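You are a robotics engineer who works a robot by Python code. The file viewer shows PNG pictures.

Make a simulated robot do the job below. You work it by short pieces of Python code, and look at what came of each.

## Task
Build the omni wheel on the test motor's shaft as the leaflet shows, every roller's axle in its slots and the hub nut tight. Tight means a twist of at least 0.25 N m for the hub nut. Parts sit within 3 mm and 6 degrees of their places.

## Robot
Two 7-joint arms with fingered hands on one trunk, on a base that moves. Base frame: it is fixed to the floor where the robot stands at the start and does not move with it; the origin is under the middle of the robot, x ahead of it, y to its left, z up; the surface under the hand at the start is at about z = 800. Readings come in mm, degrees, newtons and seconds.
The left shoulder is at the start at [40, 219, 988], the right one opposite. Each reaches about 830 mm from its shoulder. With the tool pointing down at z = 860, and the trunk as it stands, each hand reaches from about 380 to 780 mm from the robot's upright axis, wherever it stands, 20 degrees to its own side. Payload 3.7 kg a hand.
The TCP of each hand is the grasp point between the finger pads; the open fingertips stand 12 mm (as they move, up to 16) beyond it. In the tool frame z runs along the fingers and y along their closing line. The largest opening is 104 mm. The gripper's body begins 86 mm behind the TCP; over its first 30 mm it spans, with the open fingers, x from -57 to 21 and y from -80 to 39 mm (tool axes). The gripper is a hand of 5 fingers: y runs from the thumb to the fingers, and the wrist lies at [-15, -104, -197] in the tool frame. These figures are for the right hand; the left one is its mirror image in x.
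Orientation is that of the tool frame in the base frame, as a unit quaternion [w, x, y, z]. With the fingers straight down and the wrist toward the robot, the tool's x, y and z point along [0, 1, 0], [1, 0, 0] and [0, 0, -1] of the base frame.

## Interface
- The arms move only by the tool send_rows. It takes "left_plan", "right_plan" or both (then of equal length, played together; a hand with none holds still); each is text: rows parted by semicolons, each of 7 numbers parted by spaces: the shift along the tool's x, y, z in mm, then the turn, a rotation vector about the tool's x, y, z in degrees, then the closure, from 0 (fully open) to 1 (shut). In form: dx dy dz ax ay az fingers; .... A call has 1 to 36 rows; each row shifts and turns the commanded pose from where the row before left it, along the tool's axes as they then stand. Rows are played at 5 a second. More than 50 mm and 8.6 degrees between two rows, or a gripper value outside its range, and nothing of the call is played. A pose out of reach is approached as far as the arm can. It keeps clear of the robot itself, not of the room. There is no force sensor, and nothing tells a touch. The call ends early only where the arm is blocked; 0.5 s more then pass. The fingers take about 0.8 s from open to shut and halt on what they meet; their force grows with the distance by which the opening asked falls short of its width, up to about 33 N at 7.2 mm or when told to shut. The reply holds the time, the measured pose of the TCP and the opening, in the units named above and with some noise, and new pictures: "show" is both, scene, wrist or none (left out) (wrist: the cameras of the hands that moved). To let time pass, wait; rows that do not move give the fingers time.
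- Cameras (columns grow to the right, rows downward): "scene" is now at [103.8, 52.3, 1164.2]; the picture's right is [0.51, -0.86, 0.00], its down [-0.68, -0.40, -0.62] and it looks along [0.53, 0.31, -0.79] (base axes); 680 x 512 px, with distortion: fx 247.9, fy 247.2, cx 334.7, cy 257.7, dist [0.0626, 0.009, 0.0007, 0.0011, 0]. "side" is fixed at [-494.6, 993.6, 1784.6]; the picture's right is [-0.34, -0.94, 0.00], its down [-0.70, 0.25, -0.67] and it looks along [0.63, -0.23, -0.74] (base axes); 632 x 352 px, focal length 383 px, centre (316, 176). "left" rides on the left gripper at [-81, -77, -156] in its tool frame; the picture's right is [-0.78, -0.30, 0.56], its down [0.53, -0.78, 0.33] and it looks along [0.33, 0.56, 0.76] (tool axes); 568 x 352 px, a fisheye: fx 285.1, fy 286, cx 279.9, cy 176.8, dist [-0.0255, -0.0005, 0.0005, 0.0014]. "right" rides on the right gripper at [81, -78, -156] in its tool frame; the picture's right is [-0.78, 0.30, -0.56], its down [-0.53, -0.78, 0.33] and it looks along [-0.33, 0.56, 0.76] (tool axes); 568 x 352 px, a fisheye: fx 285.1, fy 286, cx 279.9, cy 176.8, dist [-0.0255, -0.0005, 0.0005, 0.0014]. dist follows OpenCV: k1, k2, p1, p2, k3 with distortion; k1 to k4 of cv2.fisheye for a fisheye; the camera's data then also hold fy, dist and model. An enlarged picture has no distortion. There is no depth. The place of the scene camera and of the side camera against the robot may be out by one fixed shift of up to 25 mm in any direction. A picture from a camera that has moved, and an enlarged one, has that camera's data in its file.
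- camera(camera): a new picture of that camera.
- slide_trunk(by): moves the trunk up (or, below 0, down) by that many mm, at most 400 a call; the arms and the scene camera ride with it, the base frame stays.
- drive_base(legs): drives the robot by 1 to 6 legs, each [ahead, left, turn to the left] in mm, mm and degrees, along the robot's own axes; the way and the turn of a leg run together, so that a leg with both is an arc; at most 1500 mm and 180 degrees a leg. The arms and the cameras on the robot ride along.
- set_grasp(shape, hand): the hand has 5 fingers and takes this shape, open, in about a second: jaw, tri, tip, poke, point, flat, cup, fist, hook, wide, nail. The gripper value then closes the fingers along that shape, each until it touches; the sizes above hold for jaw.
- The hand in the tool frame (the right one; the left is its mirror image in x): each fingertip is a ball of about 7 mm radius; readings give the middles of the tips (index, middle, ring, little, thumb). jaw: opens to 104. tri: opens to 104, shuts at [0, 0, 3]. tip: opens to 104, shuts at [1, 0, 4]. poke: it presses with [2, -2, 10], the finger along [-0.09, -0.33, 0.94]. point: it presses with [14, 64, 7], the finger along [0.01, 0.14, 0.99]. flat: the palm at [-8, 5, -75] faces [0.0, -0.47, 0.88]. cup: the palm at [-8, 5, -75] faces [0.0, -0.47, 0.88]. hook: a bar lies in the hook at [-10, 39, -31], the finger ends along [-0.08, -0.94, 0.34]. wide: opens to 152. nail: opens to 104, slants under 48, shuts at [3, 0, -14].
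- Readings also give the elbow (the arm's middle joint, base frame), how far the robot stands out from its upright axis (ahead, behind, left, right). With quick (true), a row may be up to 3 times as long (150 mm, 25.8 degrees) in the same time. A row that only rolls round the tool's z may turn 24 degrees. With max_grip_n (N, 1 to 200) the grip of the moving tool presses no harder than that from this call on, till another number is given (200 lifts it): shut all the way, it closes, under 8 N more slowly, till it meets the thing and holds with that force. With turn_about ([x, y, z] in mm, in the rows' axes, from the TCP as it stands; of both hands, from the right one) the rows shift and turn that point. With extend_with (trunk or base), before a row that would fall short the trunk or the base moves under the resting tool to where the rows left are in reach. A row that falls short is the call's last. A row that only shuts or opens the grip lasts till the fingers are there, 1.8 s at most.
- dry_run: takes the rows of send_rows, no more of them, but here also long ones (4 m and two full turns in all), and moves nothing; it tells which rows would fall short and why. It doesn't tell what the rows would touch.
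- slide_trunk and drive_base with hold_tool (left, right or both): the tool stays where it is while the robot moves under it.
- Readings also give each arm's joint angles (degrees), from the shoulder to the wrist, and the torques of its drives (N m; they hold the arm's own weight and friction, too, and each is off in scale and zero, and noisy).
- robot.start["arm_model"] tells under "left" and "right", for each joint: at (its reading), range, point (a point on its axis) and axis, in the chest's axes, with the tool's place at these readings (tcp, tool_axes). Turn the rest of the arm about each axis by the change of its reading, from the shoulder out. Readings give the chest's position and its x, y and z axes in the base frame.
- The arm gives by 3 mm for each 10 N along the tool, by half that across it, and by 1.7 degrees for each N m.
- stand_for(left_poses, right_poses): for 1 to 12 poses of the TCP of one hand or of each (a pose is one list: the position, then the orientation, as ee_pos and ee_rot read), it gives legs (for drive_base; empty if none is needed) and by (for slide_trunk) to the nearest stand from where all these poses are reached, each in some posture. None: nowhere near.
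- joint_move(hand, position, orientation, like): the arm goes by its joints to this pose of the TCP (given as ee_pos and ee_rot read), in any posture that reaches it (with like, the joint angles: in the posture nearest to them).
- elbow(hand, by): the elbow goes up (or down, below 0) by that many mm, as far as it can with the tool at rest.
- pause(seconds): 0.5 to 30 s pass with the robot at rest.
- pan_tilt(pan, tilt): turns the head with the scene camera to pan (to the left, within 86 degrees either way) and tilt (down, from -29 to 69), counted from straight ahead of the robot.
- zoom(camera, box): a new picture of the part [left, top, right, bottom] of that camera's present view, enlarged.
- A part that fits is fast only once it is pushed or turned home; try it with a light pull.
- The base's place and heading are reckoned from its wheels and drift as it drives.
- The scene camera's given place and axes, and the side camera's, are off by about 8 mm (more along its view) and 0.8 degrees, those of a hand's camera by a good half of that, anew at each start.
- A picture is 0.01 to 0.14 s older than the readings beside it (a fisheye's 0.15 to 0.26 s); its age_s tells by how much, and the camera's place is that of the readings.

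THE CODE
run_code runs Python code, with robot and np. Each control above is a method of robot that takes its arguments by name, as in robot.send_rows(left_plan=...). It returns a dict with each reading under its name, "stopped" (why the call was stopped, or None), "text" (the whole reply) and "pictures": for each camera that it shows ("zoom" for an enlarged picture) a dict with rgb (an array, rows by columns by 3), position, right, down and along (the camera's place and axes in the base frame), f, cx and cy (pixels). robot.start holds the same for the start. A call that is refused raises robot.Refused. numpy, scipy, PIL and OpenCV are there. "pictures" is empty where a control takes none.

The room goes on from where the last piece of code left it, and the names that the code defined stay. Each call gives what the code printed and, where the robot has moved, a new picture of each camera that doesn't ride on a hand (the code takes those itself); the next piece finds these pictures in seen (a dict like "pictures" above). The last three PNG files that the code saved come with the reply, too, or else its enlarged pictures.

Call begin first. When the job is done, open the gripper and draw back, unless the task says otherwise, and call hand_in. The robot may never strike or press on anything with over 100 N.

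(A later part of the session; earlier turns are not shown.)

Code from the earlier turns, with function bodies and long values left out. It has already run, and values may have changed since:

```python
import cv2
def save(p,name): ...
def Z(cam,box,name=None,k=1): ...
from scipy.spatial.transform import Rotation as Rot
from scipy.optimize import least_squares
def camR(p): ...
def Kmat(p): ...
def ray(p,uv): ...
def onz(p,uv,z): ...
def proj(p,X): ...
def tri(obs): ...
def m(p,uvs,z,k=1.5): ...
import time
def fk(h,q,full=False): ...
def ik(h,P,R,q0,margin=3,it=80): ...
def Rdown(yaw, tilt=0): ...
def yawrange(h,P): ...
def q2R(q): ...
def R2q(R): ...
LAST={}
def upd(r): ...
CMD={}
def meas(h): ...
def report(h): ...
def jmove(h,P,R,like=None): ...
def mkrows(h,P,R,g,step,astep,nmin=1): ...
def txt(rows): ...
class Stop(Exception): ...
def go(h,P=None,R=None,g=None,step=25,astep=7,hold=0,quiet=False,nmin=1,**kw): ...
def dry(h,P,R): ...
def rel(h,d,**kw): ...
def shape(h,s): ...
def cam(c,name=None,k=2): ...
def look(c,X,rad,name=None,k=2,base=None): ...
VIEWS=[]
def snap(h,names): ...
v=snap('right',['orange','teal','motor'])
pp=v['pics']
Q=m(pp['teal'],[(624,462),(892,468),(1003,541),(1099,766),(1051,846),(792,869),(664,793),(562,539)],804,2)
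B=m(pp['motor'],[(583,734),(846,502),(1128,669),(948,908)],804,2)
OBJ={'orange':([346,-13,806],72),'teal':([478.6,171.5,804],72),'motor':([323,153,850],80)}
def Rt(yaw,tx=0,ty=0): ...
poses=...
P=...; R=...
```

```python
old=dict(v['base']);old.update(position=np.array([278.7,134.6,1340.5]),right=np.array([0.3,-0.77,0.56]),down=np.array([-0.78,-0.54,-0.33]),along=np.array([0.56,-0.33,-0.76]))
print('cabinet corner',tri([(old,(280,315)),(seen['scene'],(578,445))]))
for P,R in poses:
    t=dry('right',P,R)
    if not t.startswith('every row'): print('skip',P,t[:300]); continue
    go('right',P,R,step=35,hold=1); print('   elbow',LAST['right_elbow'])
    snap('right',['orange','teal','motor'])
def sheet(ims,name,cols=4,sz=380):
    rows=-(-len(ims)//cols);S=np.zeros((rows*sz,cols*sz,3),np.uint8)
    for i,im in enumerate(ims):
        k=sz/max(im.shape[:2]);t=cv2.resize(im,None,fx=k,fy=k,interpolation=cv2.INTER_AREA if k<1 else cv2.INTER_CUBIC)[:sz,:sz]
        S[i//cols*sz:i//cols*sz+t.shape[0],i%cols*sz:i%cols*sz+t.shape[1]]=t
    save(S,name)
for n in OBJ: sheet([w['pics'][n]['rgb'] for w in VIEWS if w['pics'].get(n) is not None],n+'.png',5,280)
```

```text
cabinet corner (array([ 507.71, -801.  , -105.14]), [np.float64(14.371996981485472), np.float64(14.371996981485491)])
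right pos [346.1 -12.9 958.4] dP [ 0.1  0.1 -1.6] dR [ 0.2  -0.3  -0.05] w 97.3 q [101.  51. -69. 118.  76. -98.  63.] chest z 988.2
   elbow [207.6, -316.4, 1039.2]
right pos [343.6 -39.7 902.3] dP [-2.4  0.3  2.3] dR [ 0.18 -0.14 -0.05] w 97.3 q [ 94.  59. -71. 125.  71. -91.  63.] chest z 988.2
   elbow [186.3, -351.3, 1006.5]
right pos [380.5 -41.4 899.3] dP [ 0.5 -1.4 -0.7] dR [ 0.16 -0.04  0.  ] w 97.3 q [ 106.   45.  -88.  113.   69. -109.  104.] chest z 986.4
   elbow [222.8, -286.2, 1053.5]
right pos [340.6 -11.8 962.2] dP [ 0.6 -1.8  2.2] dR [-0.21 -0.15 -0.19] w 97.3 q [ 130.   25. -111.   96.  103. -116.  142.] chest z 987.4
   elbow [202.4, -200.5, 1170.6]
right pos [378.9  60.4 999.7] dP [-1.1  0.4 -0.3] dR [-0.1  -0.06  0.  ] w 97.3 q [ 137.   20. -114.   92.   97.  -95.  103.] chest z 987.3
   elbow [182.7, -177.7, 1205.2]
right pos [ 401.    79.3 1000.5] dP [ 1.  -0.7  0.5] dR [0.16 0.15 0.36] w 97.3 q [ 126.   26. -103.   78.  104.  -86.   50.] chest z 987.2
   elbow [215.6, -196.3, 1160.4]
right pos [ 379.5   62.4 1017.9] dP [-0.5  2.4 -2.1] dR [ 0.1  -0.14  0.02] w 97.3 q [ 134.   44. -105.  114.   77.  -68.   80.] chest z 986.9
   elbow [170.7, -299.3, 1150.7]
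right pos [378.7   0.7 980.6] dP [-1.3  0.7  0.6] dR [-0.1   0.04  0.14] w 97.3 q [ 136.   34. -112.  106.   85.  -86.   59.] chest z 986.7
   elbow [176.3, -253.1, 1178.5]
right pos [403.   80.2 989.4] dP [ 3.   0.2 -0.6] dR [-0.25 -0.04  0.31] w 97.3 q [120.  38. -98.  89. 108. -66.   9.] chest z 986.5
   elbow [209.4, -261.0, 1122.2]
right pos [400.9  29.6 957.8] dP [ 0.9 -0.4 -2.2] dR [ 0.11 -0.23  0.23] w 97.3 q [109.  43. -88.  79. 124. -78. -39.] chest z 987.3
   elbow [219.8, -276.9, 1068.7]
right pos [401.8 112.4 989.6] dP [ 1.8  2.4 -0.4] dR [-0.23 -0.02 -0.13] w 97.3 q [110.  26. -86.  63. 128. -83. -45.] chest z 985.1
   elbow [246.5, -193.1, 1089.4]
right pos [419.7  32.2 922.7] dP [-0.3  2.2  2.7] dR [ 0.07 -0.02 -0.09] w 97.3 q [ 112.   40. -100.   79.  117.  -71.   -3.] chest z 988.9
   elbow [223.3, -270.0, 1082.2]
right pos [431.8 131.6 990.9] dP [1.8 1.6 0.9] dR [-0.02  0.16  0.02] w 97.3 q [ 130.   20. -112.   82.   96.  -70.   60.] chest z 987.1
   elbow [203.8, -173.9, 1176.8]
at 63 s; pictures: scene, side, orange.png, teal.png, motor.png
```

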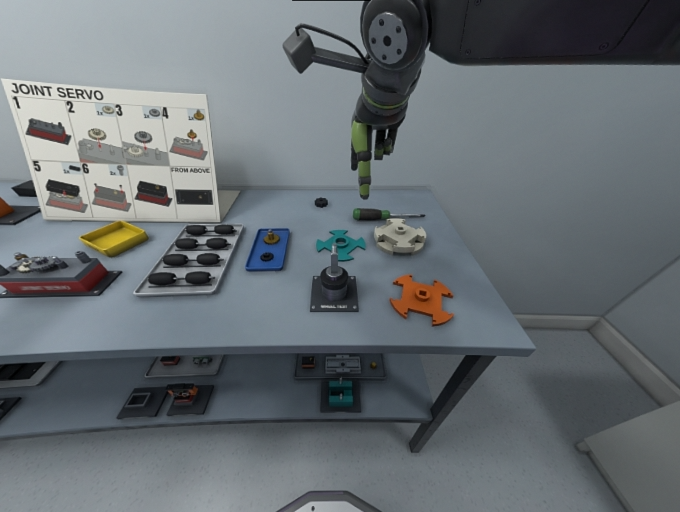

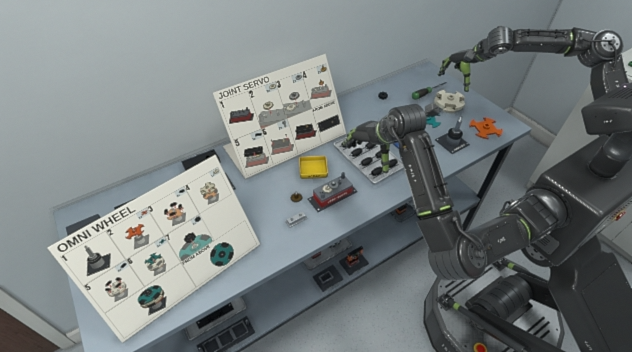

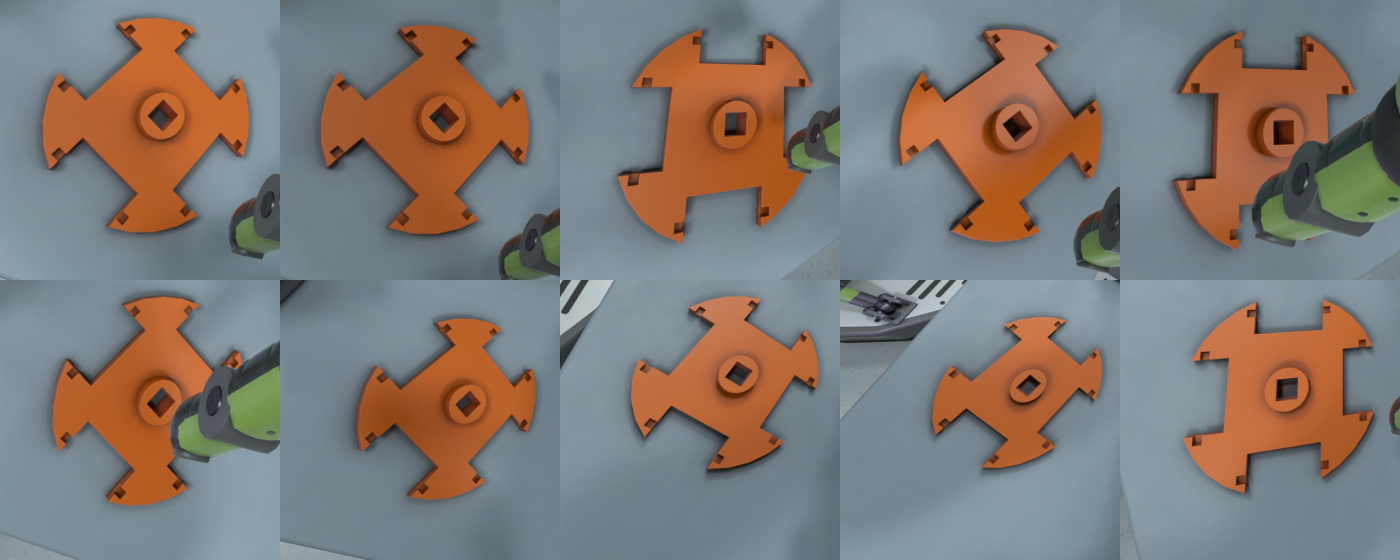

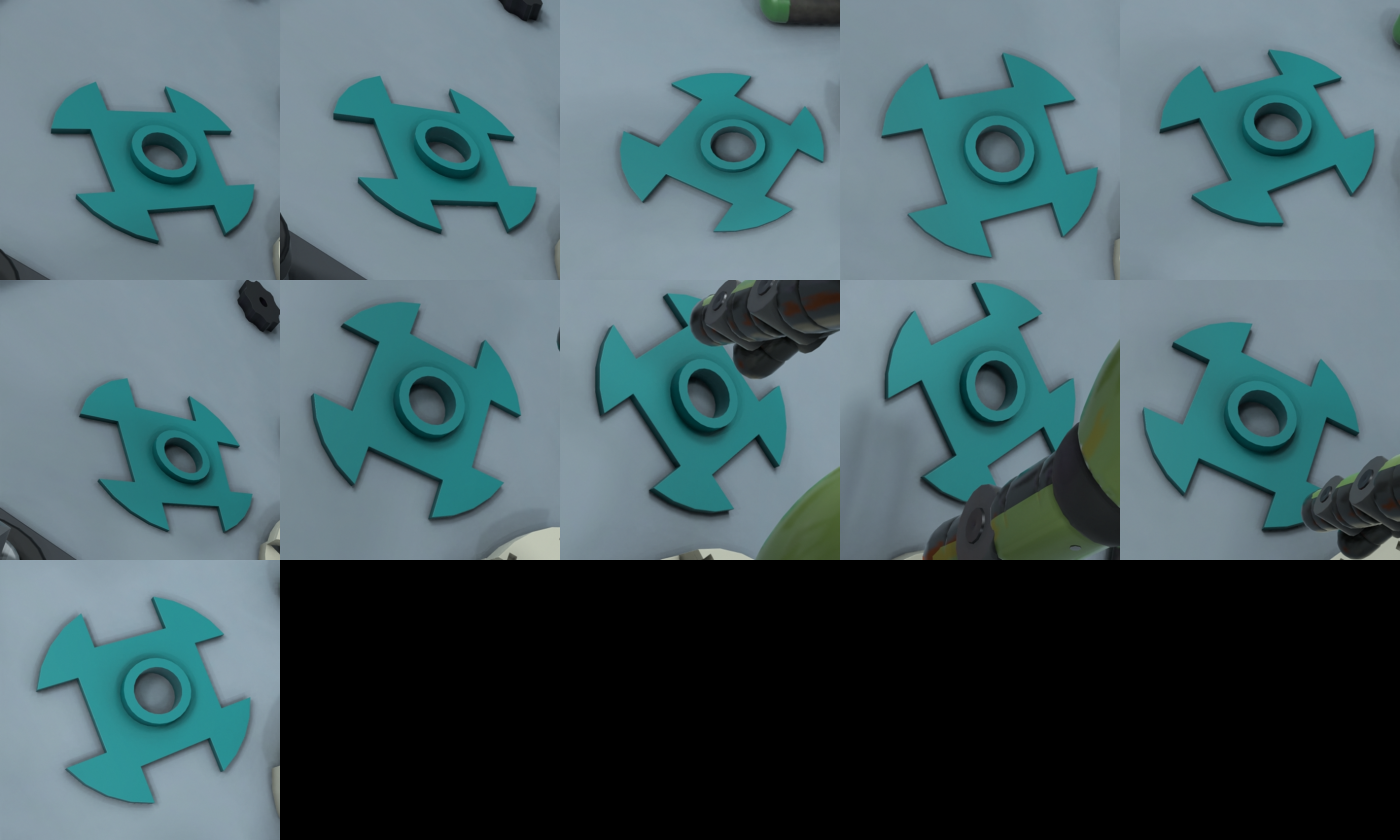

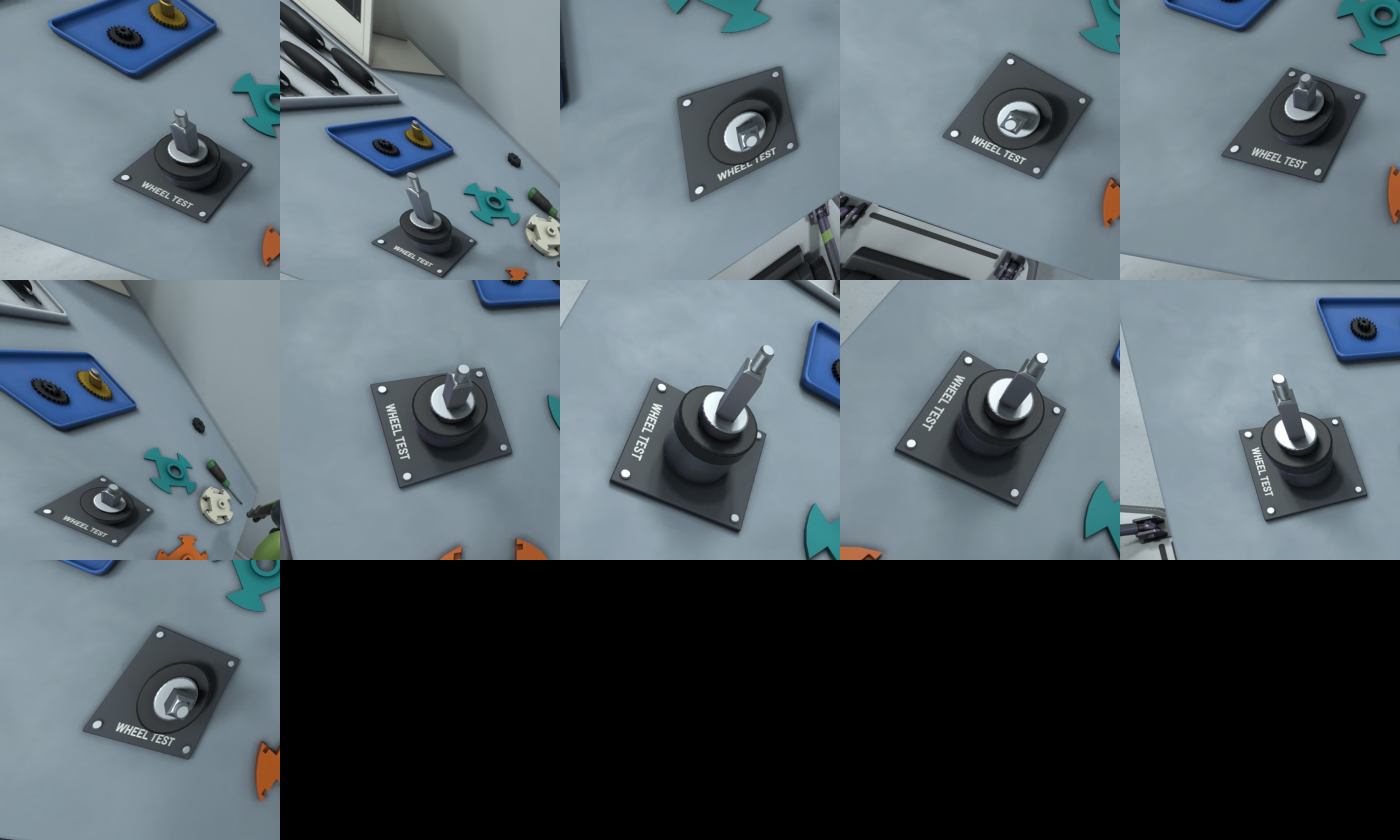

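```python
from scipy.ndimage import map_coordinates, gaussian_filter, gaussian_filter1d
def Rz(d): return Rot.from_euler('z',d,degrees=True).as_matrix()
def RV(v): return Rot.from_rotvec(np.radians(v)).as_matrix()
def colorness(rgb,kind):
    f=gaussian_filter(rgb.astype(float),(0.8,0.8,0));s=f.sum(2)+30
    if kind=='orange': return (f[...,0]-f[...,2])/s
    if kind=='teal': return (f[...,1]-f[...,0])/s
    if kind=='cream': return (f[...,0]-f[...,2])/s*2.5+0.15
def plate_samples(kind,a,b,t,n=8):
    # returns top points, tangents, outward normals (object frame; origin on top face)
    pts=[];tg=[];nr=[]
    side=[0.12,0.2,0.3,0.4,0.48] if kind!='teal' else [0.12,0.25,0.4,0.55,0.7,0.85]
    for k in range(4):
        R=Rz(90*k)
        for s in np.linspace(-0.85,0.85,n): pts.append(R@[a,s*b,0]);tg.append(R@[0,1,0]);nr.append(R@[1,0,0])
        for sg in(-1,1):
            for s in side+([0.92] if kind!='teal' else []): pts.append(R@[a+s*20,sg*b,0]);tg.append(R@[1,0,0]);nr.append(R@[0,-sg,0])
    return np.array(pts),np.array(tg),np.array(nr)
def pin(p,X):
    c=(X-p['position'])@camR(p).T
    return c[:,:2]/c[:,2:]*p['f']+[p['cx'],p['cy']]
def profiles(img,uv,n2,rng,ds=0.5,wid=(-2,-1,0,1,2)):
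    s=np.arange(-rng,rng+1e-6,ds);t2=np.c_[-n2[:,1],n2[:,0]]
    if img.ndim==2: img=img[...,None]
    out=0
    for w in wid:
        xy=uv[:,None,:]+s[None,:,None]*n2[:,None,:]+w*t2[:,None,:]
        out=out+np.stack([map_coordinates(img[...,c],[xy[...,1],xy[...,0]],order=1,mode='nearest') for c in range(img.shape[2])],-1)
    return s,out/len(wid)
def normals2(p,X,T,N):
    uv=pin(p,X);t2=pin(p,X+0.1*T)-uv;t2/=np.linalg.norm(t2,axis=1)[:,None];n2=np.c_[-t2[:,1],t2[:,0]]
    sg=np.sign(((pin(p,X+0.1*N)-uv)*n2).sum(1));return uv,n2*sg[:,None]
def peak(s,g):
    i=g[:,1:-1].argmax(1)+1;j=np.arange(len(g));a,b,c=g[j,i-1],g[j,i],g[j,i+1]
    off=np.clip(0.5*(a-c)/np.minimum(a-2*b+c,-1e-9),-1,1)
    return s[i]+off*(s[1]-s[0]),b,(b>=a)&(b>=c)
def inimg(p,uv,mg=4):
    H,W=p['rgb'].shape[:2];return (uv[:,0]>mg)&(uv[:,0]<W-mg)&(uv[:,1]>mg)&(uv[:,1]<H-mg)
DIM={'orange':[35.3,21.7,6.0],'teal':[35.3,21.7,4.0],'cream':[35.3,21.7,14.0]}
def plate_obs(p,kind,P,R,rng,fine):
    a,b,t=DIM[kind];X0,T,N=plate_samples(kind,a,b,t)
    X=X0@R.T+P;Tw=T@R.T;Nw=N@R.T
    vis=((p['position']-X)*Nw).sum(1)>0
    if 'col_'+kind not in p: p['col_'+kind]=colorness(p['rgb'],kind)
    col=p['col_'+kind];out=[]
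    Xb=X-t*R[:,2]
    sep=np.abs(((pin(p,Xb)-pin(p,X))*normals2(p,X,Tw,Nw)[1]).sum(1))
    for bottom in ((0,1) if not fine else (0,)):
        XX=Xb if bottom else X
        uv,n2=normals2(p,XX,Tw,Nw)
        if not fine:
            s,pr=profiles(col,uv,n2,rng,1.0);pr=pr[...,0];g=-gaussian_filter1d(pr,1.5,axis=1,order=1)
            d,st,ok=peak(s,g);ok&=(st>0.012)&(vis if bottom else ~vis)
        else:
            s,pr=profiles(p['rgb'].astype(float),uv,n2,rng);g=np.linalg.norm(gaussian_filter1d(pr,1.5,axis=1,order=1),axis=2)
            d,st,ok=peak(s,g);ok&=(st>1.5)&(~vis|(sep>rng+1))
            ins=uv-n2*5;ok&=map_coordinates(col,[ins[:,1],ins[:,0]],order=1,mode='nearest')>0.12
        e=uv+d[:,None]*n2;ok&=inimg(p,e)
        for i in np.where(ok)[0]: out.append((i,bottom,*e[i],*n2[i]))
    return np.array(out).reshape(-1,6)
def plate_res(p,kind,P,R,ob,dim=None):
    a,b,t=DIM[kind] if dim is None else dim
    X0=PS[kind][0]+a*PS[kind][1]+b*PS[kind][2]
    X=X0[ob[:,0].astype(int)].copy();X[:,2]-=t*ob[:,1]
    return ((pin(p,X@R.T+P)-ob[:,2:4])*ob[:,4:6]).sum(1)
PS={}
for k in DIM:
    z=plate_samples(k,0,0,0)[0];PS[k]=(z,plate_samples(k,1,0,0)[0]-z,plate_samples(k,0,1,0)[0]-z)
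def fit_plate(p,kind,P,R,rngs=(30,18,8),dof6=True,fines=(4,2.5)):
    P=np.array(P,float)
    for j,(rng,fine) in enumerate([(x,0) for x in rngs]+[(x,1) for x in fines]):
        ob=plate_obs(p,kind,P,R,rng,fine)
        if len(ob)<15: return None
        w=np.array([.02,.02,.3,.3,.3,.02]) if j<2 else np.array([.01,.01,.02,.02,.02,.01])
        if not dof6: w=np.array([.01,.01,100,100,100,.01])
        f=lambda x:np.r_[plate_res(p,kind,P+x[:3],RV(x[3:])@R,ob),w*x]
        x=least_squares(f,np.zeros(6),loss='cauchy',f_scale=max(0.4,rng/8)).x
        P=P+x[:3];R=RV(x[3:])@R
    res=plate_res(p,kind,P,R,ob);good=np.abs(res)<1.5
    return P,R,ob[good],res[good].std()
def yawof(R): return np.degrees(np.arctan2(R[1,0],R[0,0]))
INIT={'orange':([346,-13,806],Rz(-6)),'teal':([478.6,171.5,804],Rz(-27.5))}
t0=time.time()
for i,w in enumerate(VIEWS):
    w['ob']={}
    for k in INIT:
        p=w['pics'].get(k)
        if p is None: continue
        o=fit_plate(p,k,*INIT[k])
        if o is None: print(i,k,'fail');continue
        print(i,k,o[0],round(yawof(o[1]),2),np.degrees(o[1][:2,2]),len(o[2]),round(o[3],2))
        if len(o[2])>30: w['ob'][k]=o[2]
print(time.time()-t0)
```

```text
0 orange [345.78 -10.81 807.66] -6.02 [-0.8   0.16] 72 0.09
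0 teal [478.27 172.12 805.54] -27.75 [-0.57  0.25] 80 0.1
1 orange [346.16 -10.82 808.1 ] -6.12 [-0.23  0.68] 62 0.1
1 teal [478.77 171.78 804.36] -27.7 [-0.51  0.38] 80 0.12
2 orange [343.18 -14.13 808.16] -5.95 [-0.33  0.23] 56 0.1
3 orange [338.03 -15.41 807.31] -5.87 [0.03 0.5 ] 72 0.1
4 orange [341.   -15.36 809.88] -6.08 [-0.15  0.22] 40 0.08
4 teal [473.18 167.07 805.23] -27.73 [-0.11  0.29] 52 0.1
5 orange [347.63 -12.67 807.71] -5.99 [-0.52 -0.08] 43 0.12
5 teal [480.1  169.87 803.95] -27.68 [-0.44  0.15] 64 0.1
6 teal [477.69 172.09 807.65] -27.76 [-0.54  0.24] 80 0.1
7 orange [345.87 -21.98 808.4 ] -5.92 [0.08 2.75] 80 0.06
7 teal [479.38 165.41 800.56] -27.69 [-0.39  1.86] 80 0.1
8 teal [478.5  178.55 805.9 ] -27.69 [-0.53 -0.33] 76 0.14
9 orange [340.96  -2.99 809.13] -5.78 [-0.21  0.34] 48 0.09
9 teal [473.04 179.91 808.07] -27.56 [-0.12 -0.23] 61 0.14
10 orange [341.71  -0.46 808.21] -6.09 [-0.32 -0.28] 32 0.03
10 teal [474.69 182.32 806.35] -27.79 [-0.26 -0.53] 56 0.09
11 orange [344.82  -6.4  806.68] -6.09 [-1.41 -0.76] 50 0.11
11 teal [477.39 176.03 804.68] -27.72 [-0.51 -0.16] 56 0.07
12 teal [477.48 171.52 805.27] -27.61 [-0.49  0.34] 60 0.1
3.7807300090789795
at 63 s; pictures: none, as the robot has not moved
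```

```python
def withpose(p,pos,Rc):
    q=dict(p);q['position']=pos;q['right'],q['down'],q['along']=Rc.T;return q   # Rc: columns = camera axes
def ortho(M):
    U,_,Vt=np.linalg.svd(M);return U@Vt
for w in VIEWS:
    P,R=w['meas'];print(R.T@(w['base']['position']-P),np.degrees(Rot.from_matrix(ortho(R.T@camR(w['base']).T)).as_rotvec()))
HE0={'right':(np.mean([w['meas'][1].T@(w['base']['position']-w['meas'][0]) for w in VIEWS],0),ortho(sum(w['meas'][1].T@camR(w['base']).T for w in VIEWS)))}
print(HE0)
def bundle(views,src,sp=1.0,sr=0.2):
    nv=len(views)
    def unpack(x):
        he=(HE0['right'][0]+x[:3],RV(x[3:6])@HE0['right'][1])
        ob={'orange':(np.array([342,-10,807])+x[6:9],Rz(-6+x[9])),'teal':(np.array([475,173,805])+x[10:13],Rz(-27.7+x[13]))}
        dims={'orange':[x[14]+35.3,x[15]+21.7,6],'teal':[x[14]+35.3,x[15]+21.7,4]}
        return he,ob,dims,x[16:].reshape(nv,6)
    def f(x):
        he,ob,dims,d=unpack(x);res=[]
        for w,di in zip(views,d):
            if src=='cam':
                Rc=ortho(camR(w['base']).T);R=Rc@HE0['right'][1].T;P=w['base']['position']-R@HE0['right'][0]
            else: P,R=w[src]
            P=P+di[:3];R=RV(di[3:])@R
            for k,o in w['ob'].items():
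                res.append(plate_res(withpose(w['pics'][k],P+R@he[0],R@he[1]),k,*ob[k],o,dims[k])/0.3)
            res.append(di/np.array([sp]*3+[sr]*3))
        return np.concatenate(res)
    s=least_squares(f,np.zeros(16+6*nv));C=np.linalg.inv(s.jac.T@s.jac)
    he,ob,dims,d=unpack(s.x)
    print(src,'cost',s.cost,'he',s.x[:6],'+-',np.sqrt(np.diag(C))[:6]);print({k:(o[0],yawof(o[1])) for k,o in ob.items()},dims['orange'],np.sqrt(np.diag(C))[6:16]);print('rms',d.std(0))
    return he,ob,dims,d
for src in('cmd','meas','cam'):
    out=bundle(VIEWS,src);print(out[3])
```

```text
[  81.64  -76.95 -156.08] [-38.52  38.38 143.71]
[  81.55  -76.81 -154.64] [-38.7   38.56 143.54]
[  82.42  -77.7  -155.12] [-38.57  38.4  143.65]
[  81.87  -78.23 -153.93] [-38.53  38.35 143.56]
[  80.32  -80.14 -156.42] [-38.51  38.6  143.49]
[  80.11  -77.15 -154.98] [-38.61  38.43 143.73]
[  81.6   -77.84 -158.14] [-38.59  38.44 143.6 ]
[  82.16  -76.95 -155.38] [-38.73  38.48 143.61]
[  83.07  -76.58 -155.01] [-38.52  38.62 143.66]
[  81.98  -77.26 -157.98] [-38.48  38.39 143.62]
[  82.04  -78.62 -155.06] [-38.55  38.79 143.64]
[  79.27  -78.74 -154.26] [-38.38  38.49 143.72]
[  82.03  -79.   -154.65] [-38.76  38.57 143.57]
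{'right': (array([  81.54,  -77.84, -155.51]), array([[-0.78, -0.53, -0.33],
       [ 0.3 , -0.78,  0.56],
       [-0.56,  0.33,  0.76]]))}
cmd cost 1412.9500275601367 he [ 1.42 -3.96 -7.41  0.35  0.42  0.02] +- [0.55 0.56 1.86 0.06 0.06 0.23]
{'orange': (array([338.6 ,  -9.55, 815.74]), np.float64(-6.016282509426289)), 'teal': (array([470.93, 173.14, 812.22]), np.float64(-27.73595629251774))} [np.float64(35.235874279359464), np.float64(21.572616890249318), 6] [0.47 0.49 1.88 0.23 0.79 0.79 1.88 0.23 0.15 0.09]
rms [1.4  1.63 1.32 0.2  0.31 0.17]
[[ 0.9  -0.69 -0.61  0.13  0.03 -0.04]
 [-2.09 -0.47  2.33  0.2  -0.1  -0.  ]
 [-0.63 -1.56 -0.8   0.06  0.08 -0.01]
 [ 0.15 -2.21  1.42 -0.21  0.11 -0.22]
 [-0.72  0.1   1.29 -0.09  0.36  0.1 ]
 [-1.62 -1.6   0.54  0.11  0.4   0.36]
 [ 1.58  1.92 -0.97 -0.03  0.02 -0.09]
 [-1.81  4.3  -1.95  0.5  -0.87 -0.21]
 [ 2.08  0.73 -1.4  -0.35 -0.06  0.28]
 [ 1.47 -0.64 -0.86  0.01 -0.28  0.19]
 [ 0.63 -0.19 -0.87 -0.07  0.1  -0.02]
 [-1.41 -0.39  2.03  0.12  0.24 -0.03]
 [ 1.47  0.69 -0.15 -0.08  0.04 -0.09]]
meas cost 1394.6276696120956 he [ 2.76 -3.93 -8.65  0.4   0.42  0.39] +- [0.55 0.56 1.86 0.06 0.06 0.23]
{'orange': (array([338.18,  -8.89, 815.27]), np.float64(-6.337266649238375)), 'teal': (array([472.27, 174.06, 811.72]), np.float64(-28.055338601911632))} [np.float64(35.431425480070175), np.float64(21.692261015240526), 6] [0.47 0.49 1.88 0.23 0.79 0.79 1.88 0.23 0.15 0.09]
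rms [1.15 1.35 1.1  0.18 0.29 0.12]
[[ 0.66 -0.5   1.02 -0.05  0.28  0.06]
 [ 0.01 -0.59 -0.21  0.03 -0.    0.09]
 [-1.43 -0.41 -0.4  -0.04  0.12  0.01]
 [-1.11 -0.15 -0.65 -0.02  0.25  0.02]
 [ 0.54  0.13  1.88 -0.01  0.36  0.15]
 [-1.98 -0.46  0.28  0.08  0.23  0.04]
 [ 2.57  0.12  1.36 -0.19  0.   -0.08]
 [-0.37  3.78 -2.25  0.58 -0.85 -0.31]
 [-0.05  1.3  -0.6  -0.05 -0.03  0.02]
 [ 1.04  0.47  1.35 -0.05 -0.05  0.01]
 [-0.3  -1.3  -0.25  0.19  0.13  0.16]
 [-0.58 -2.18 -0.88  0.17  0.25  0.09]
 [ 1.   -0.22 -0.66 -0.06 -0.09 -0.08]]
cam cost 1397.4885489961148 he [ 2.59 -4.25 -7.14  0.4   0.41  0.17] +- [0.55 0.56 1.86 0.06 0.06 0.23]
{'orange': (array([338.2 ,  -8.93, 813.98]), np.float64(-6.115286388910785)), 'teal': (array([471.48, 174.42, 810.45]), np.float64(-27.83453704712946))} [np.float64(35.40689239815855), np.float64(21.677409230157508), 6] [0.47 0.49 1.88 0.23 0.79 0.79 1.88 0.23 0.15 0.09]
rms [1.55 1.24 0.9  0.21 0.28 0.11]
[[ 0.27 -0.93  0.64 -0.06  0.19  0.11]
 [-1.06 -0.83  0.45  0.12  0.09  0.07]
 [-1.64 -1.21  0.05 -0.07  0.1   0.03]
 [-1.32 -0.95  1.   -0.12  0.19 -0.05]
 [ 2.31 -0.09  0.87  0.01  0.39  0.01]
 [-2.48  0.99  0.86  0.08  0.2   0.16]
 [ 2.69  0.41 -1.07 -0.12  0.04 -0.09]
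 [-1.27  3.72 -2.24  0.7  -0.86 -0.26]
 [ 0.3  -0.7  -0.11 -0.16 -0.05  0.04]
 [ 1.63  0.34 -0.91  0.05 -0.08 -0.03]
 [ 0.05 -0.77  0.02  0.01  0.03  0.18]
 [-0.82  0.03  0.66  0.1   0.11  0.13]
 [ 1.33 -0.01 -0.22  0.03 -0.02 -0.05]]
at 63 s; pictures: none, as the robot has not moved
```

```python
def campose_as_tcp(h,b):
    Rc=ortho(camR(b).T);R=Rc@HE0[h][1].T;return b['position']-R@HE0[h][0],R
def avgpose(L,w=None):
    w=np.ones(len(L)) if w is None else np.array(w,float);w=w/w.sum()
    return sum(a*l[0] for a,l in zip(w,L)),ortho(sum(a*l[1] for a,l in zip(w,L)))
for w in VIEWS: w['avg']=avgpose([w['meas'],campose_as_tcp('right',w['base'])]); w['avg3']=avgpose([w['meas'],w['cmd'],campose_as_tcp('right',w['base'])])
V2=[w for i,w in enumerate(VIEWS) if i!=7]
for src in('cmd','meas','cam','avg','avg3'):
    out=bundle(V2,src,0.8,0.12)
print(out[3])
```

```text
cmd cost 148.03861328003177 he [ 0.58 -3.93  1.38  0.39  0.36 -0.27] +- [0.45 0.44 1.86 0.04 0.04 0.19]
{'orange': (array([339.04,  -9.29, 807.54]), np.float64(-5.760557854235257)), 'teal': (array([470.05, 173.2 , 804.41]), np.float64(-27.46941670421429))} [np.float64(35.17672615195665), np.float64(21.54185474567998), 6] [0.39 0.4  1.83 0.19 0.64 0.64 1.83 0.18 0.12 0.08]
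rms [0.95 0.69 1.2  0.12 0.13 0.16]
meas cost 122.56849632659298 he [ 1.86 -4.04 -1.43  0.44  0.35  0.02] +- [0.45 0.44 1.86 0.04 0.04 0.19]
{'orange': (array([338.82,  -8.72, 808.69]), np.float64(-6.001210099803809)), 'teal': (array([471.31, 174.19, 805.53]), np.float64(-27.70657762586277))} [np.float64(35.36340199683261), np.float64(21.65582217586723), 6] [0.39 0.4  1.82 0.18 0.64 0.64 1.83 0.18 0.12 0.08]
rms [0.71 0.8  0.78 0.07 0.08 0.06]
cam cost 120.35511397288562 he [ 1.79 -4.26  0.47  0.44  0.33 -0.16] +- [0.45 0.44 1.86 0.04 0.04 0.19]
{'orange': (array([338.73,  -8.72, 807.  ]), np.float64(-5.820857661673135)), 'teal': (array([470.54, 174.48, 803.88]), np.float64(-27.529024384103284))} [np.float64(35.339601633382834), np.float64(21.64149094061778), 6] [0.39 0.4  1.83 0.19 0.64 0.64 1.83 0.18 0.12 0.08]
rms [0.93 0.79 0.59 0.07 0.04 0.07]
avg cost 112.48747401238236 he [ 1.82 -4.15 -0.48  0.44  0.34 -0.07] +- [0.45 0.44 1.86 0.04 0.04 0.19]
{'orange': (array([338.77,  -8.72, 807.85]), np.float64(-5.9107129599379045)), 'teal': (array([470.92, 174.33, 804.7 ]), np.float64(-27.617480833237455))} [np.float64(35.35106123200009), np.float64(21.648385972976616), 6] [0.39 0.4  1.83 0.19 0.64 0.64 1.83 0.18 0.12 0.08]
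rms [0.76 0.61 0.33 0.06 0.06 0.06]
avg3 cost 111.26656566364193 he [ 1.41 -4.08  0.13  0.42  0.35 -0.14] +- [0.45 0.44 1.86 0.04 0.04 0.19]
{'orange': (array([338.86,  -8.91, 807.76]), np.float64(-5.861244161938157)), 'teal': (array([470.63, 173.95, 804.62]), np.float64(-27.568705319134168))} [np.float64(35.29264078554598), np.float64(21.612687083735896), 6] [0.39 0.4  1.83 0.19 0.64 0.64 1.83 0.18 0.12 0.08]
rms [0.61 0.45 0.48 0.07 0.07 0.07]
[[ 0.67 -0.08  0.01  0.02  0.04 -0.03]
 [-0.76  0.    0.86  0.14 -0.1  -0.02]
 [-0.58 -0.12 -0.24  0.01  0.03 -0.02]
 [ 0.04 -0.6   0.67 -0.1   0.08 -0.11]
 [ 0.15  0.41  0.51 -0.02  0.09  0.06]
 [-0.96  0.58 -0.32  0.02  0.07  0.13]
 [ 0.19 -0.58 -0.21 -0.    0.07 -0.09]
 [ 0.02  0.38 -0.35 -0.11 -0.01  0.09]
 [ 1.09  0.35 -0.37  0.03 -0.1   0.01]
 [-0.73 -0.85 -0.87  0.08  0.06  0.06]
 [ 0.46  0.06  0.27  0.08  0.14  0.01]
 [ 0.4   0.45  0.06  0.03 -0.03 -0.09]]
at 63 s; pictures: none, as the robot has not moved
```

```python
he,OBJP,dims,d=out
HE={'right':he}
DIM['orange']=[35.3,21.6,7.0];DIM['teal']=[35.3,21.6,4.0];DIM['cream']=[35.3,21.6,14]
for w,di in zip(V2,d):
    P,R=w['avg3'];P=P+di[:3];R=RV(di[3:])@R;w['true']=(P,R)
    w['cp']={k:withpose(p,P+R@he[0],R@he[1]) for k,p in w['pics'].items() if p is not None}
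def crop(p,X,half,k):
    uv=pin(p,np.array([X],float))[0];x0=int(uv[0]-half);y0=int(uv[1]-half)
    M=np.array([[k,0,-k*x0+(k-1)/2],[0,k,-k*y0+(k-1)/2]],float)
    q=dict(p);q={a:b for a,b in q.items() if not a.startswith('col_')}
    q['rgb']=cv2.warpAffine(p['rgb'],M,(int(2*half*k),int(2*half*k)),flags=cv2.INTER_CUBIC);q['f']=p['f']*k;q['cx']=k*p['cx']+M[0,2];q['cy']=k*p['cy']+M[1,2];return q
cs=[crop(VIEWS[i]['cp']['motor'],[316,156,885],130,4) for i in (0,9,11)]
for c,n in zip(cs,'abc'): save(c['rgb'],n+'.png')
```

```text
at 63 s; pictures: a.png, b.png, c.png
```

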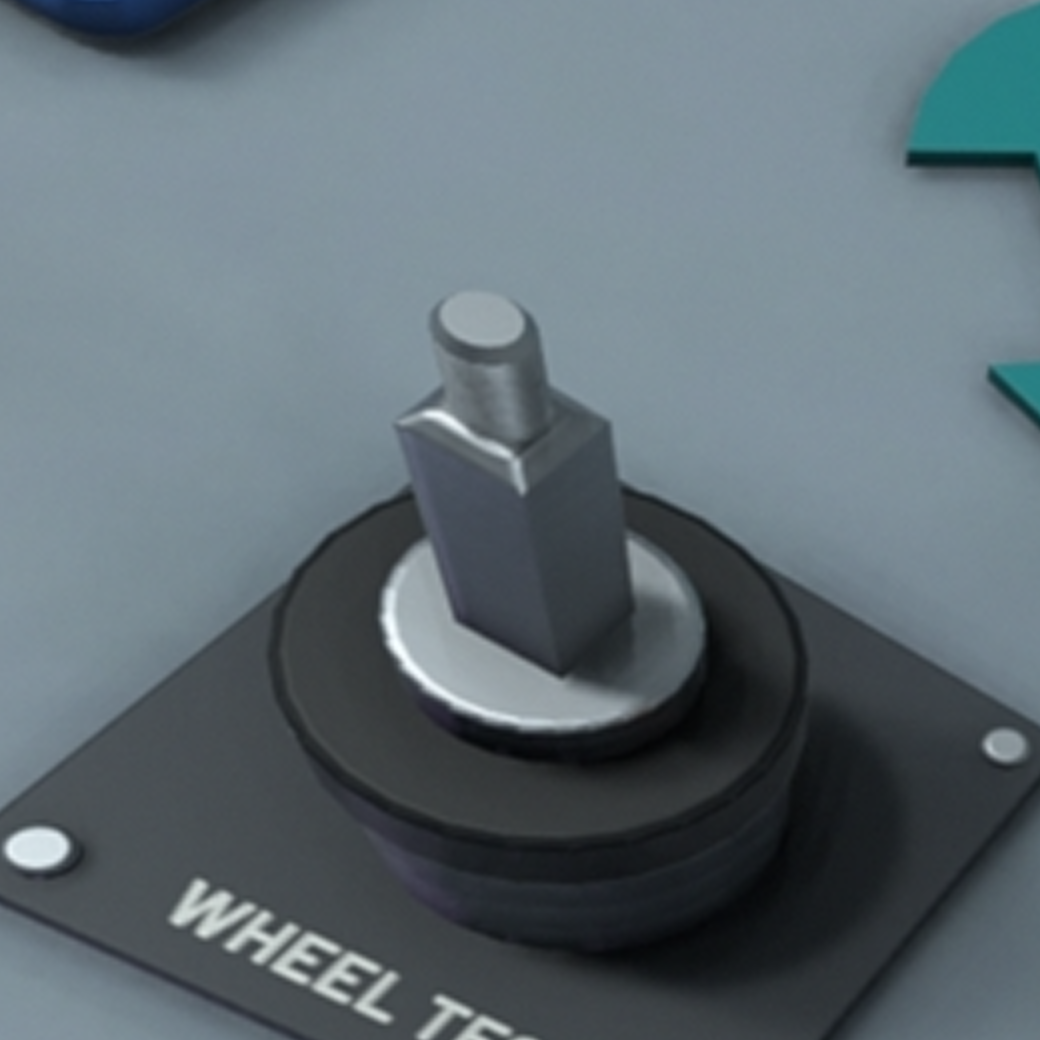

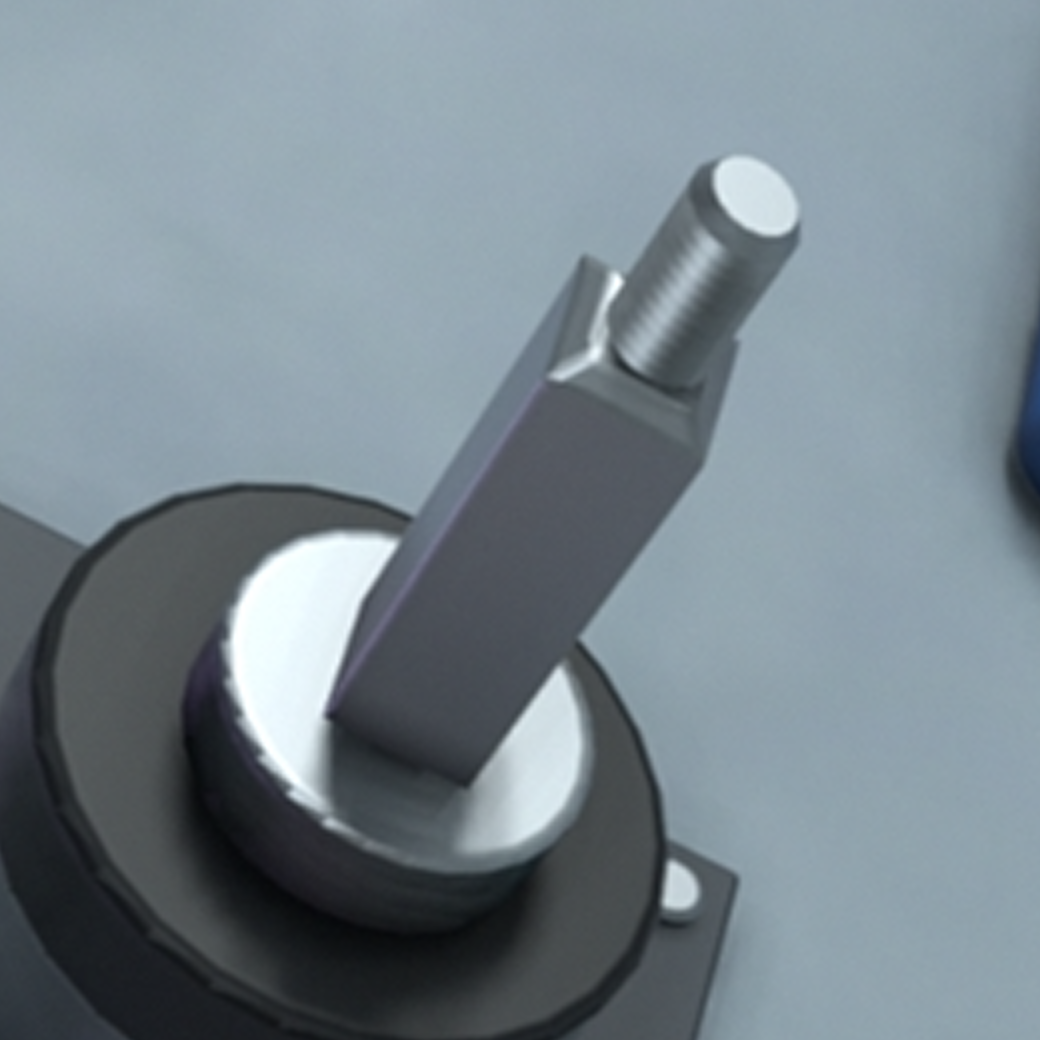

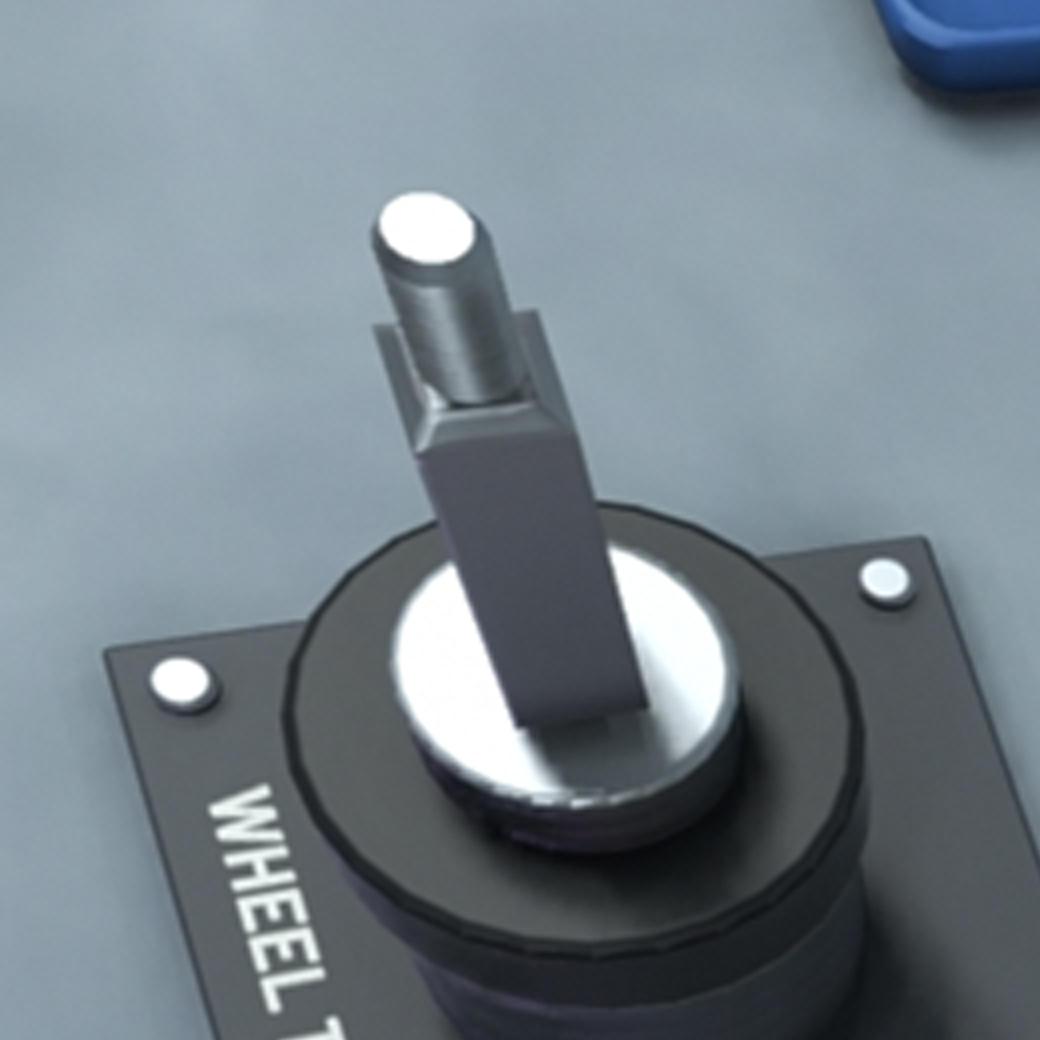

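```python
A,B,C=cs
print('stud',tri([(A,(482,318)),(B,(756,196)),(C,(427,228))]))
c1=tri([(A,(522,492)),(B,(551,381)),(C,(417,457))]);print('sq top near-right',c1)
c2=tri([(A,(610,422)),(B,(702,463)),(C,(577,436))]);print(c2)
c3=tri([(A,(394,426)),(B,(585,255)),(C,(374,325))]);print(c3)
c4=tri([(B,(739,342)),(C,(538,310))]);print(c4)
cc=np.array([c1[0],c2[0],c4[0],c3[0]]);e=np.roll(cc,-1,0)-cc;print(cc.mean(0),np.linalg.norm(e,axis=1),np.degrees(np.arctan2(e[:,1],e[:,0])))
print('bottom',tri([(A,(562,677)),(B,(328,716)),(C,(517,727))]),tri([(A,(634,609)),(B,(469,785)),(C,(649,709))]))
print('screws',tri([(A,(37,848)),(C,(180,679))]),tri([(B,(673,888)),(C,(885,580))]))
cs2=[crop(VIEWS[i]['cp']['orange'],[339,-9,808],270,2) for i in (1,9)]
for c,n in zip(cs2,'ab'): save(c['rgb'],n+'.png')
```

```text
stud (array([316.26, 155.63, 923.9 ]), [np.float64(0.13120866360229239), np.float64(0.30015852261693676), np.float64(0.2741988772773931)])
sq top near-right (array([312.1 , 148.65, 905.77]), [np.float64(0.2714506888329704), np.float64(0.4344120867502616), np.float64(0.5036380557895814)])
(array([323.23, 150.96, 906.05]), [np.float64(0.11570219417959196), np.float64(0.257541414053541), np.float64(0.22034588093834154)])
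(array([309.18, 160.12, 905.7 ]), [np.float64(0.2975733815456539), np.float64(0.40339132588390203), np.float64(0.12206395588751007)])
(array([320.92, 161.38, 907.32]), [np.float64(0.09859412943828216), np.float64(0.09859412943826874)])
[316.36 155.28 906.21] [11.37 10.75 11.91 11.84] [  11.73  102.51 -173.89  -75.72]
bottom (array([311.99, 148.58, 862.63]), [np.float64(0.1680390472474564), np.float64(0.3979066926213848), np.float64(0.3070706069588344)]) (array([323.23, 150.97, 862.78]), [np.float64(0.26970073919626947), np.float64(0.34593394969885954), np.float64(0.47755886865287583)])
screws (array([270.71, 183.97, 807.8 ]), [np.float64(0.0761379995384637), np.float64(0.07613799953849547)]) (array([344.84, 198.38, 810.24]), [np.float64(0.39304668714854846), np.float64(0.3930466871484232)])
at 63 s; pictures: a.png, b.png
```

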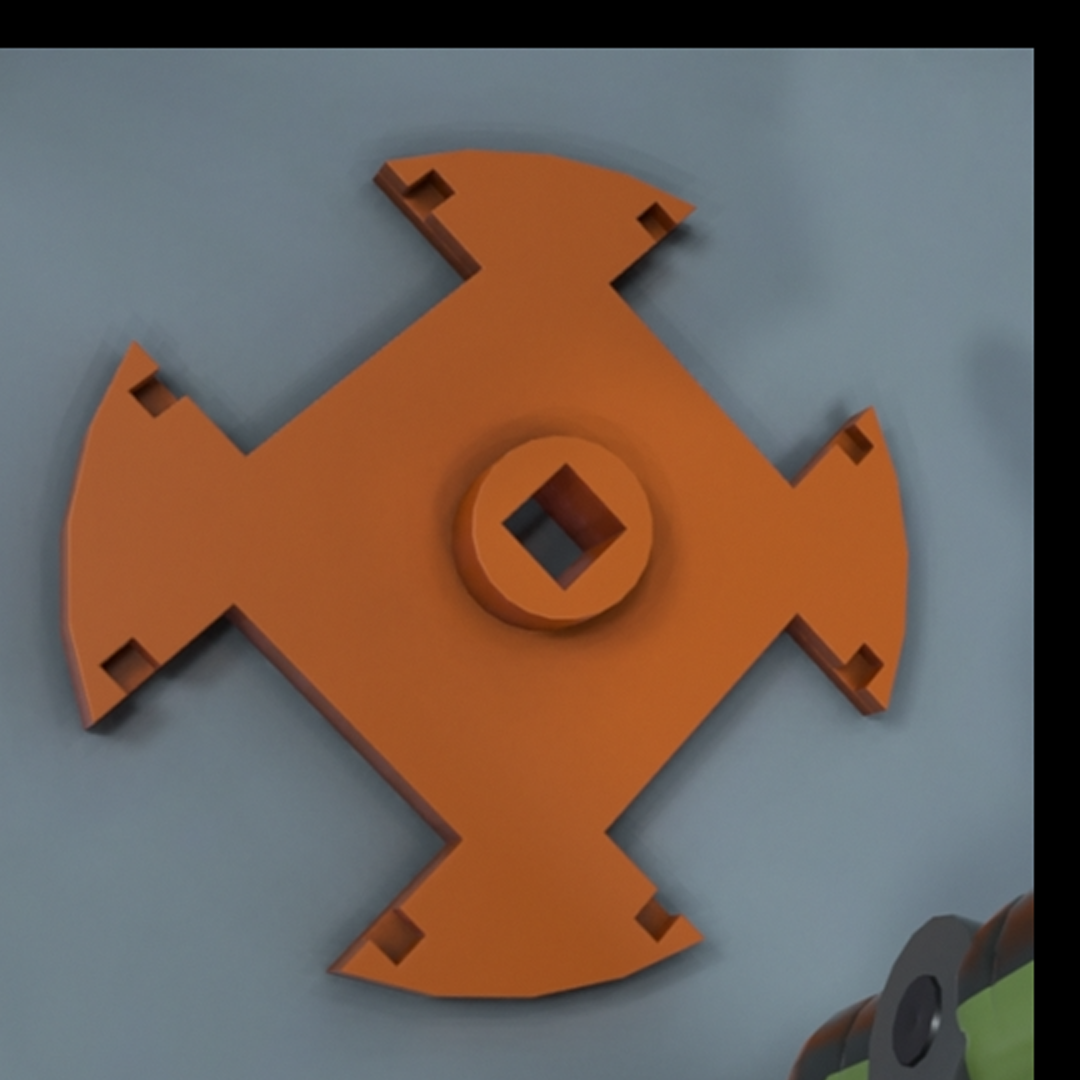

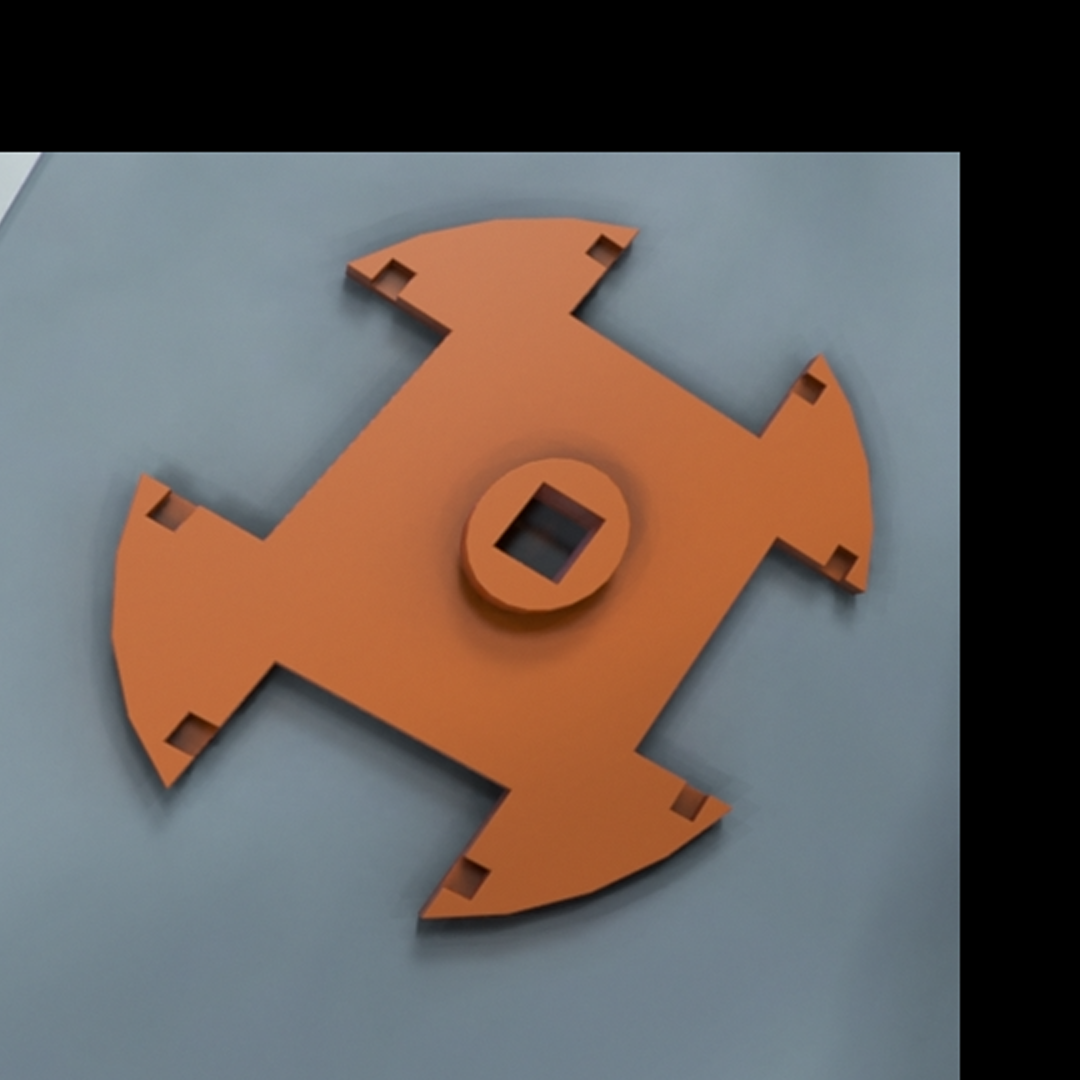

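```python
A,B=cs2;Po,Ro=OBJP['orange']
for z in (815,816,817,818,819):
    H=(onz(A,[(566,464),(626,528),(565,589),(502,523)],z)-Po)@Ro;H2=(onz(B,[(543,482),(605,518),(558,583),(495,546)],z)-Po)@Ro
    print(z,H.mean(0),H2.mean(0),np.abs(H[:,:2]-H.mean(0)[:2]).mean())
print('boss',np.linalg.norm(((onz(A,[(473,530),(653,522),(560,436),(560,620)],817.8)-Po)@Ro)[:,:2],axis=1))
print('slot',(onz(A,[(158,370),(130,391),(156,417),(186,397),(134,341),(100,665),(133,639),(160,667),(127,693),(90,725)],Po[2])-Po)@Ro)
shape('left','tip')
print(onz(withpose(seen['scene'],seen['scene']['position']+[14,-14,0],camR(seen['scene']).T),[(163,278),(198,277),(197,230),(222,229),(219,221),(45,220),(208,95)],813))
jmove('left',[300,430,1000],Rdown(12.8),like=[100,50,69,115,-77,-99,-68])
p=cam('left','a.png')
```

```text
815 [ 1.2  -0.32  7.24] [0.17 0.55 7.24] 6.297267279142236
816 [ 0.8  -0.23  8.24] [0.11 0.4  8.24] 6.271291467112841
817 [ 0.4  -0.14  9.24] [0.06 0.24 9.24] 6.24531565508343
818 [-0.01 -0.04 10.24] [ 0.    0.09 10.24] 6.219339843054019
819 [-0.41  0.05 11.24] [-0.05 -0.06 11.24] 6.193364031024616
boss [12.72 13.   12.78 13.  ]
slot [[-22.02  51.19   0.  ]
 [-26.39  51.13   0.  ]
 [-26.29  46.46   0.  ]
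 [-21.82  46.2    0.  ]
 [-21.68  56.05   0.  ]
 [-51.24  26.45   0.  ]
 [-46.59  26.3    0.  ]
 [-46.63  21.49   0.  ]
 [-51.29  21.69   0.  ]
 [-56.58  21.66   0.  ]]
[[ 269.32  494.55  813.  ]
 [ 286.    431.21  813.  ]
 [ 427.5   531.85  813.  ]
 [ 445.42  475.93  813.  ]
 [ 475.8   502.66  813.  ]
 [ 380.38  890.2   813.  ]
 [1878.82 1430.51  813.  ]]
left pos [ 300.3  429.6 1000.4] dP [ 0.3 -0.4  0.4] dR [0.07 0.09 0.11] w 98.4 q [  98.   51.  -60.  101.   74. -100.   44.] chest z 988.5
at 70 s; pictures: scene, side, a.png
```

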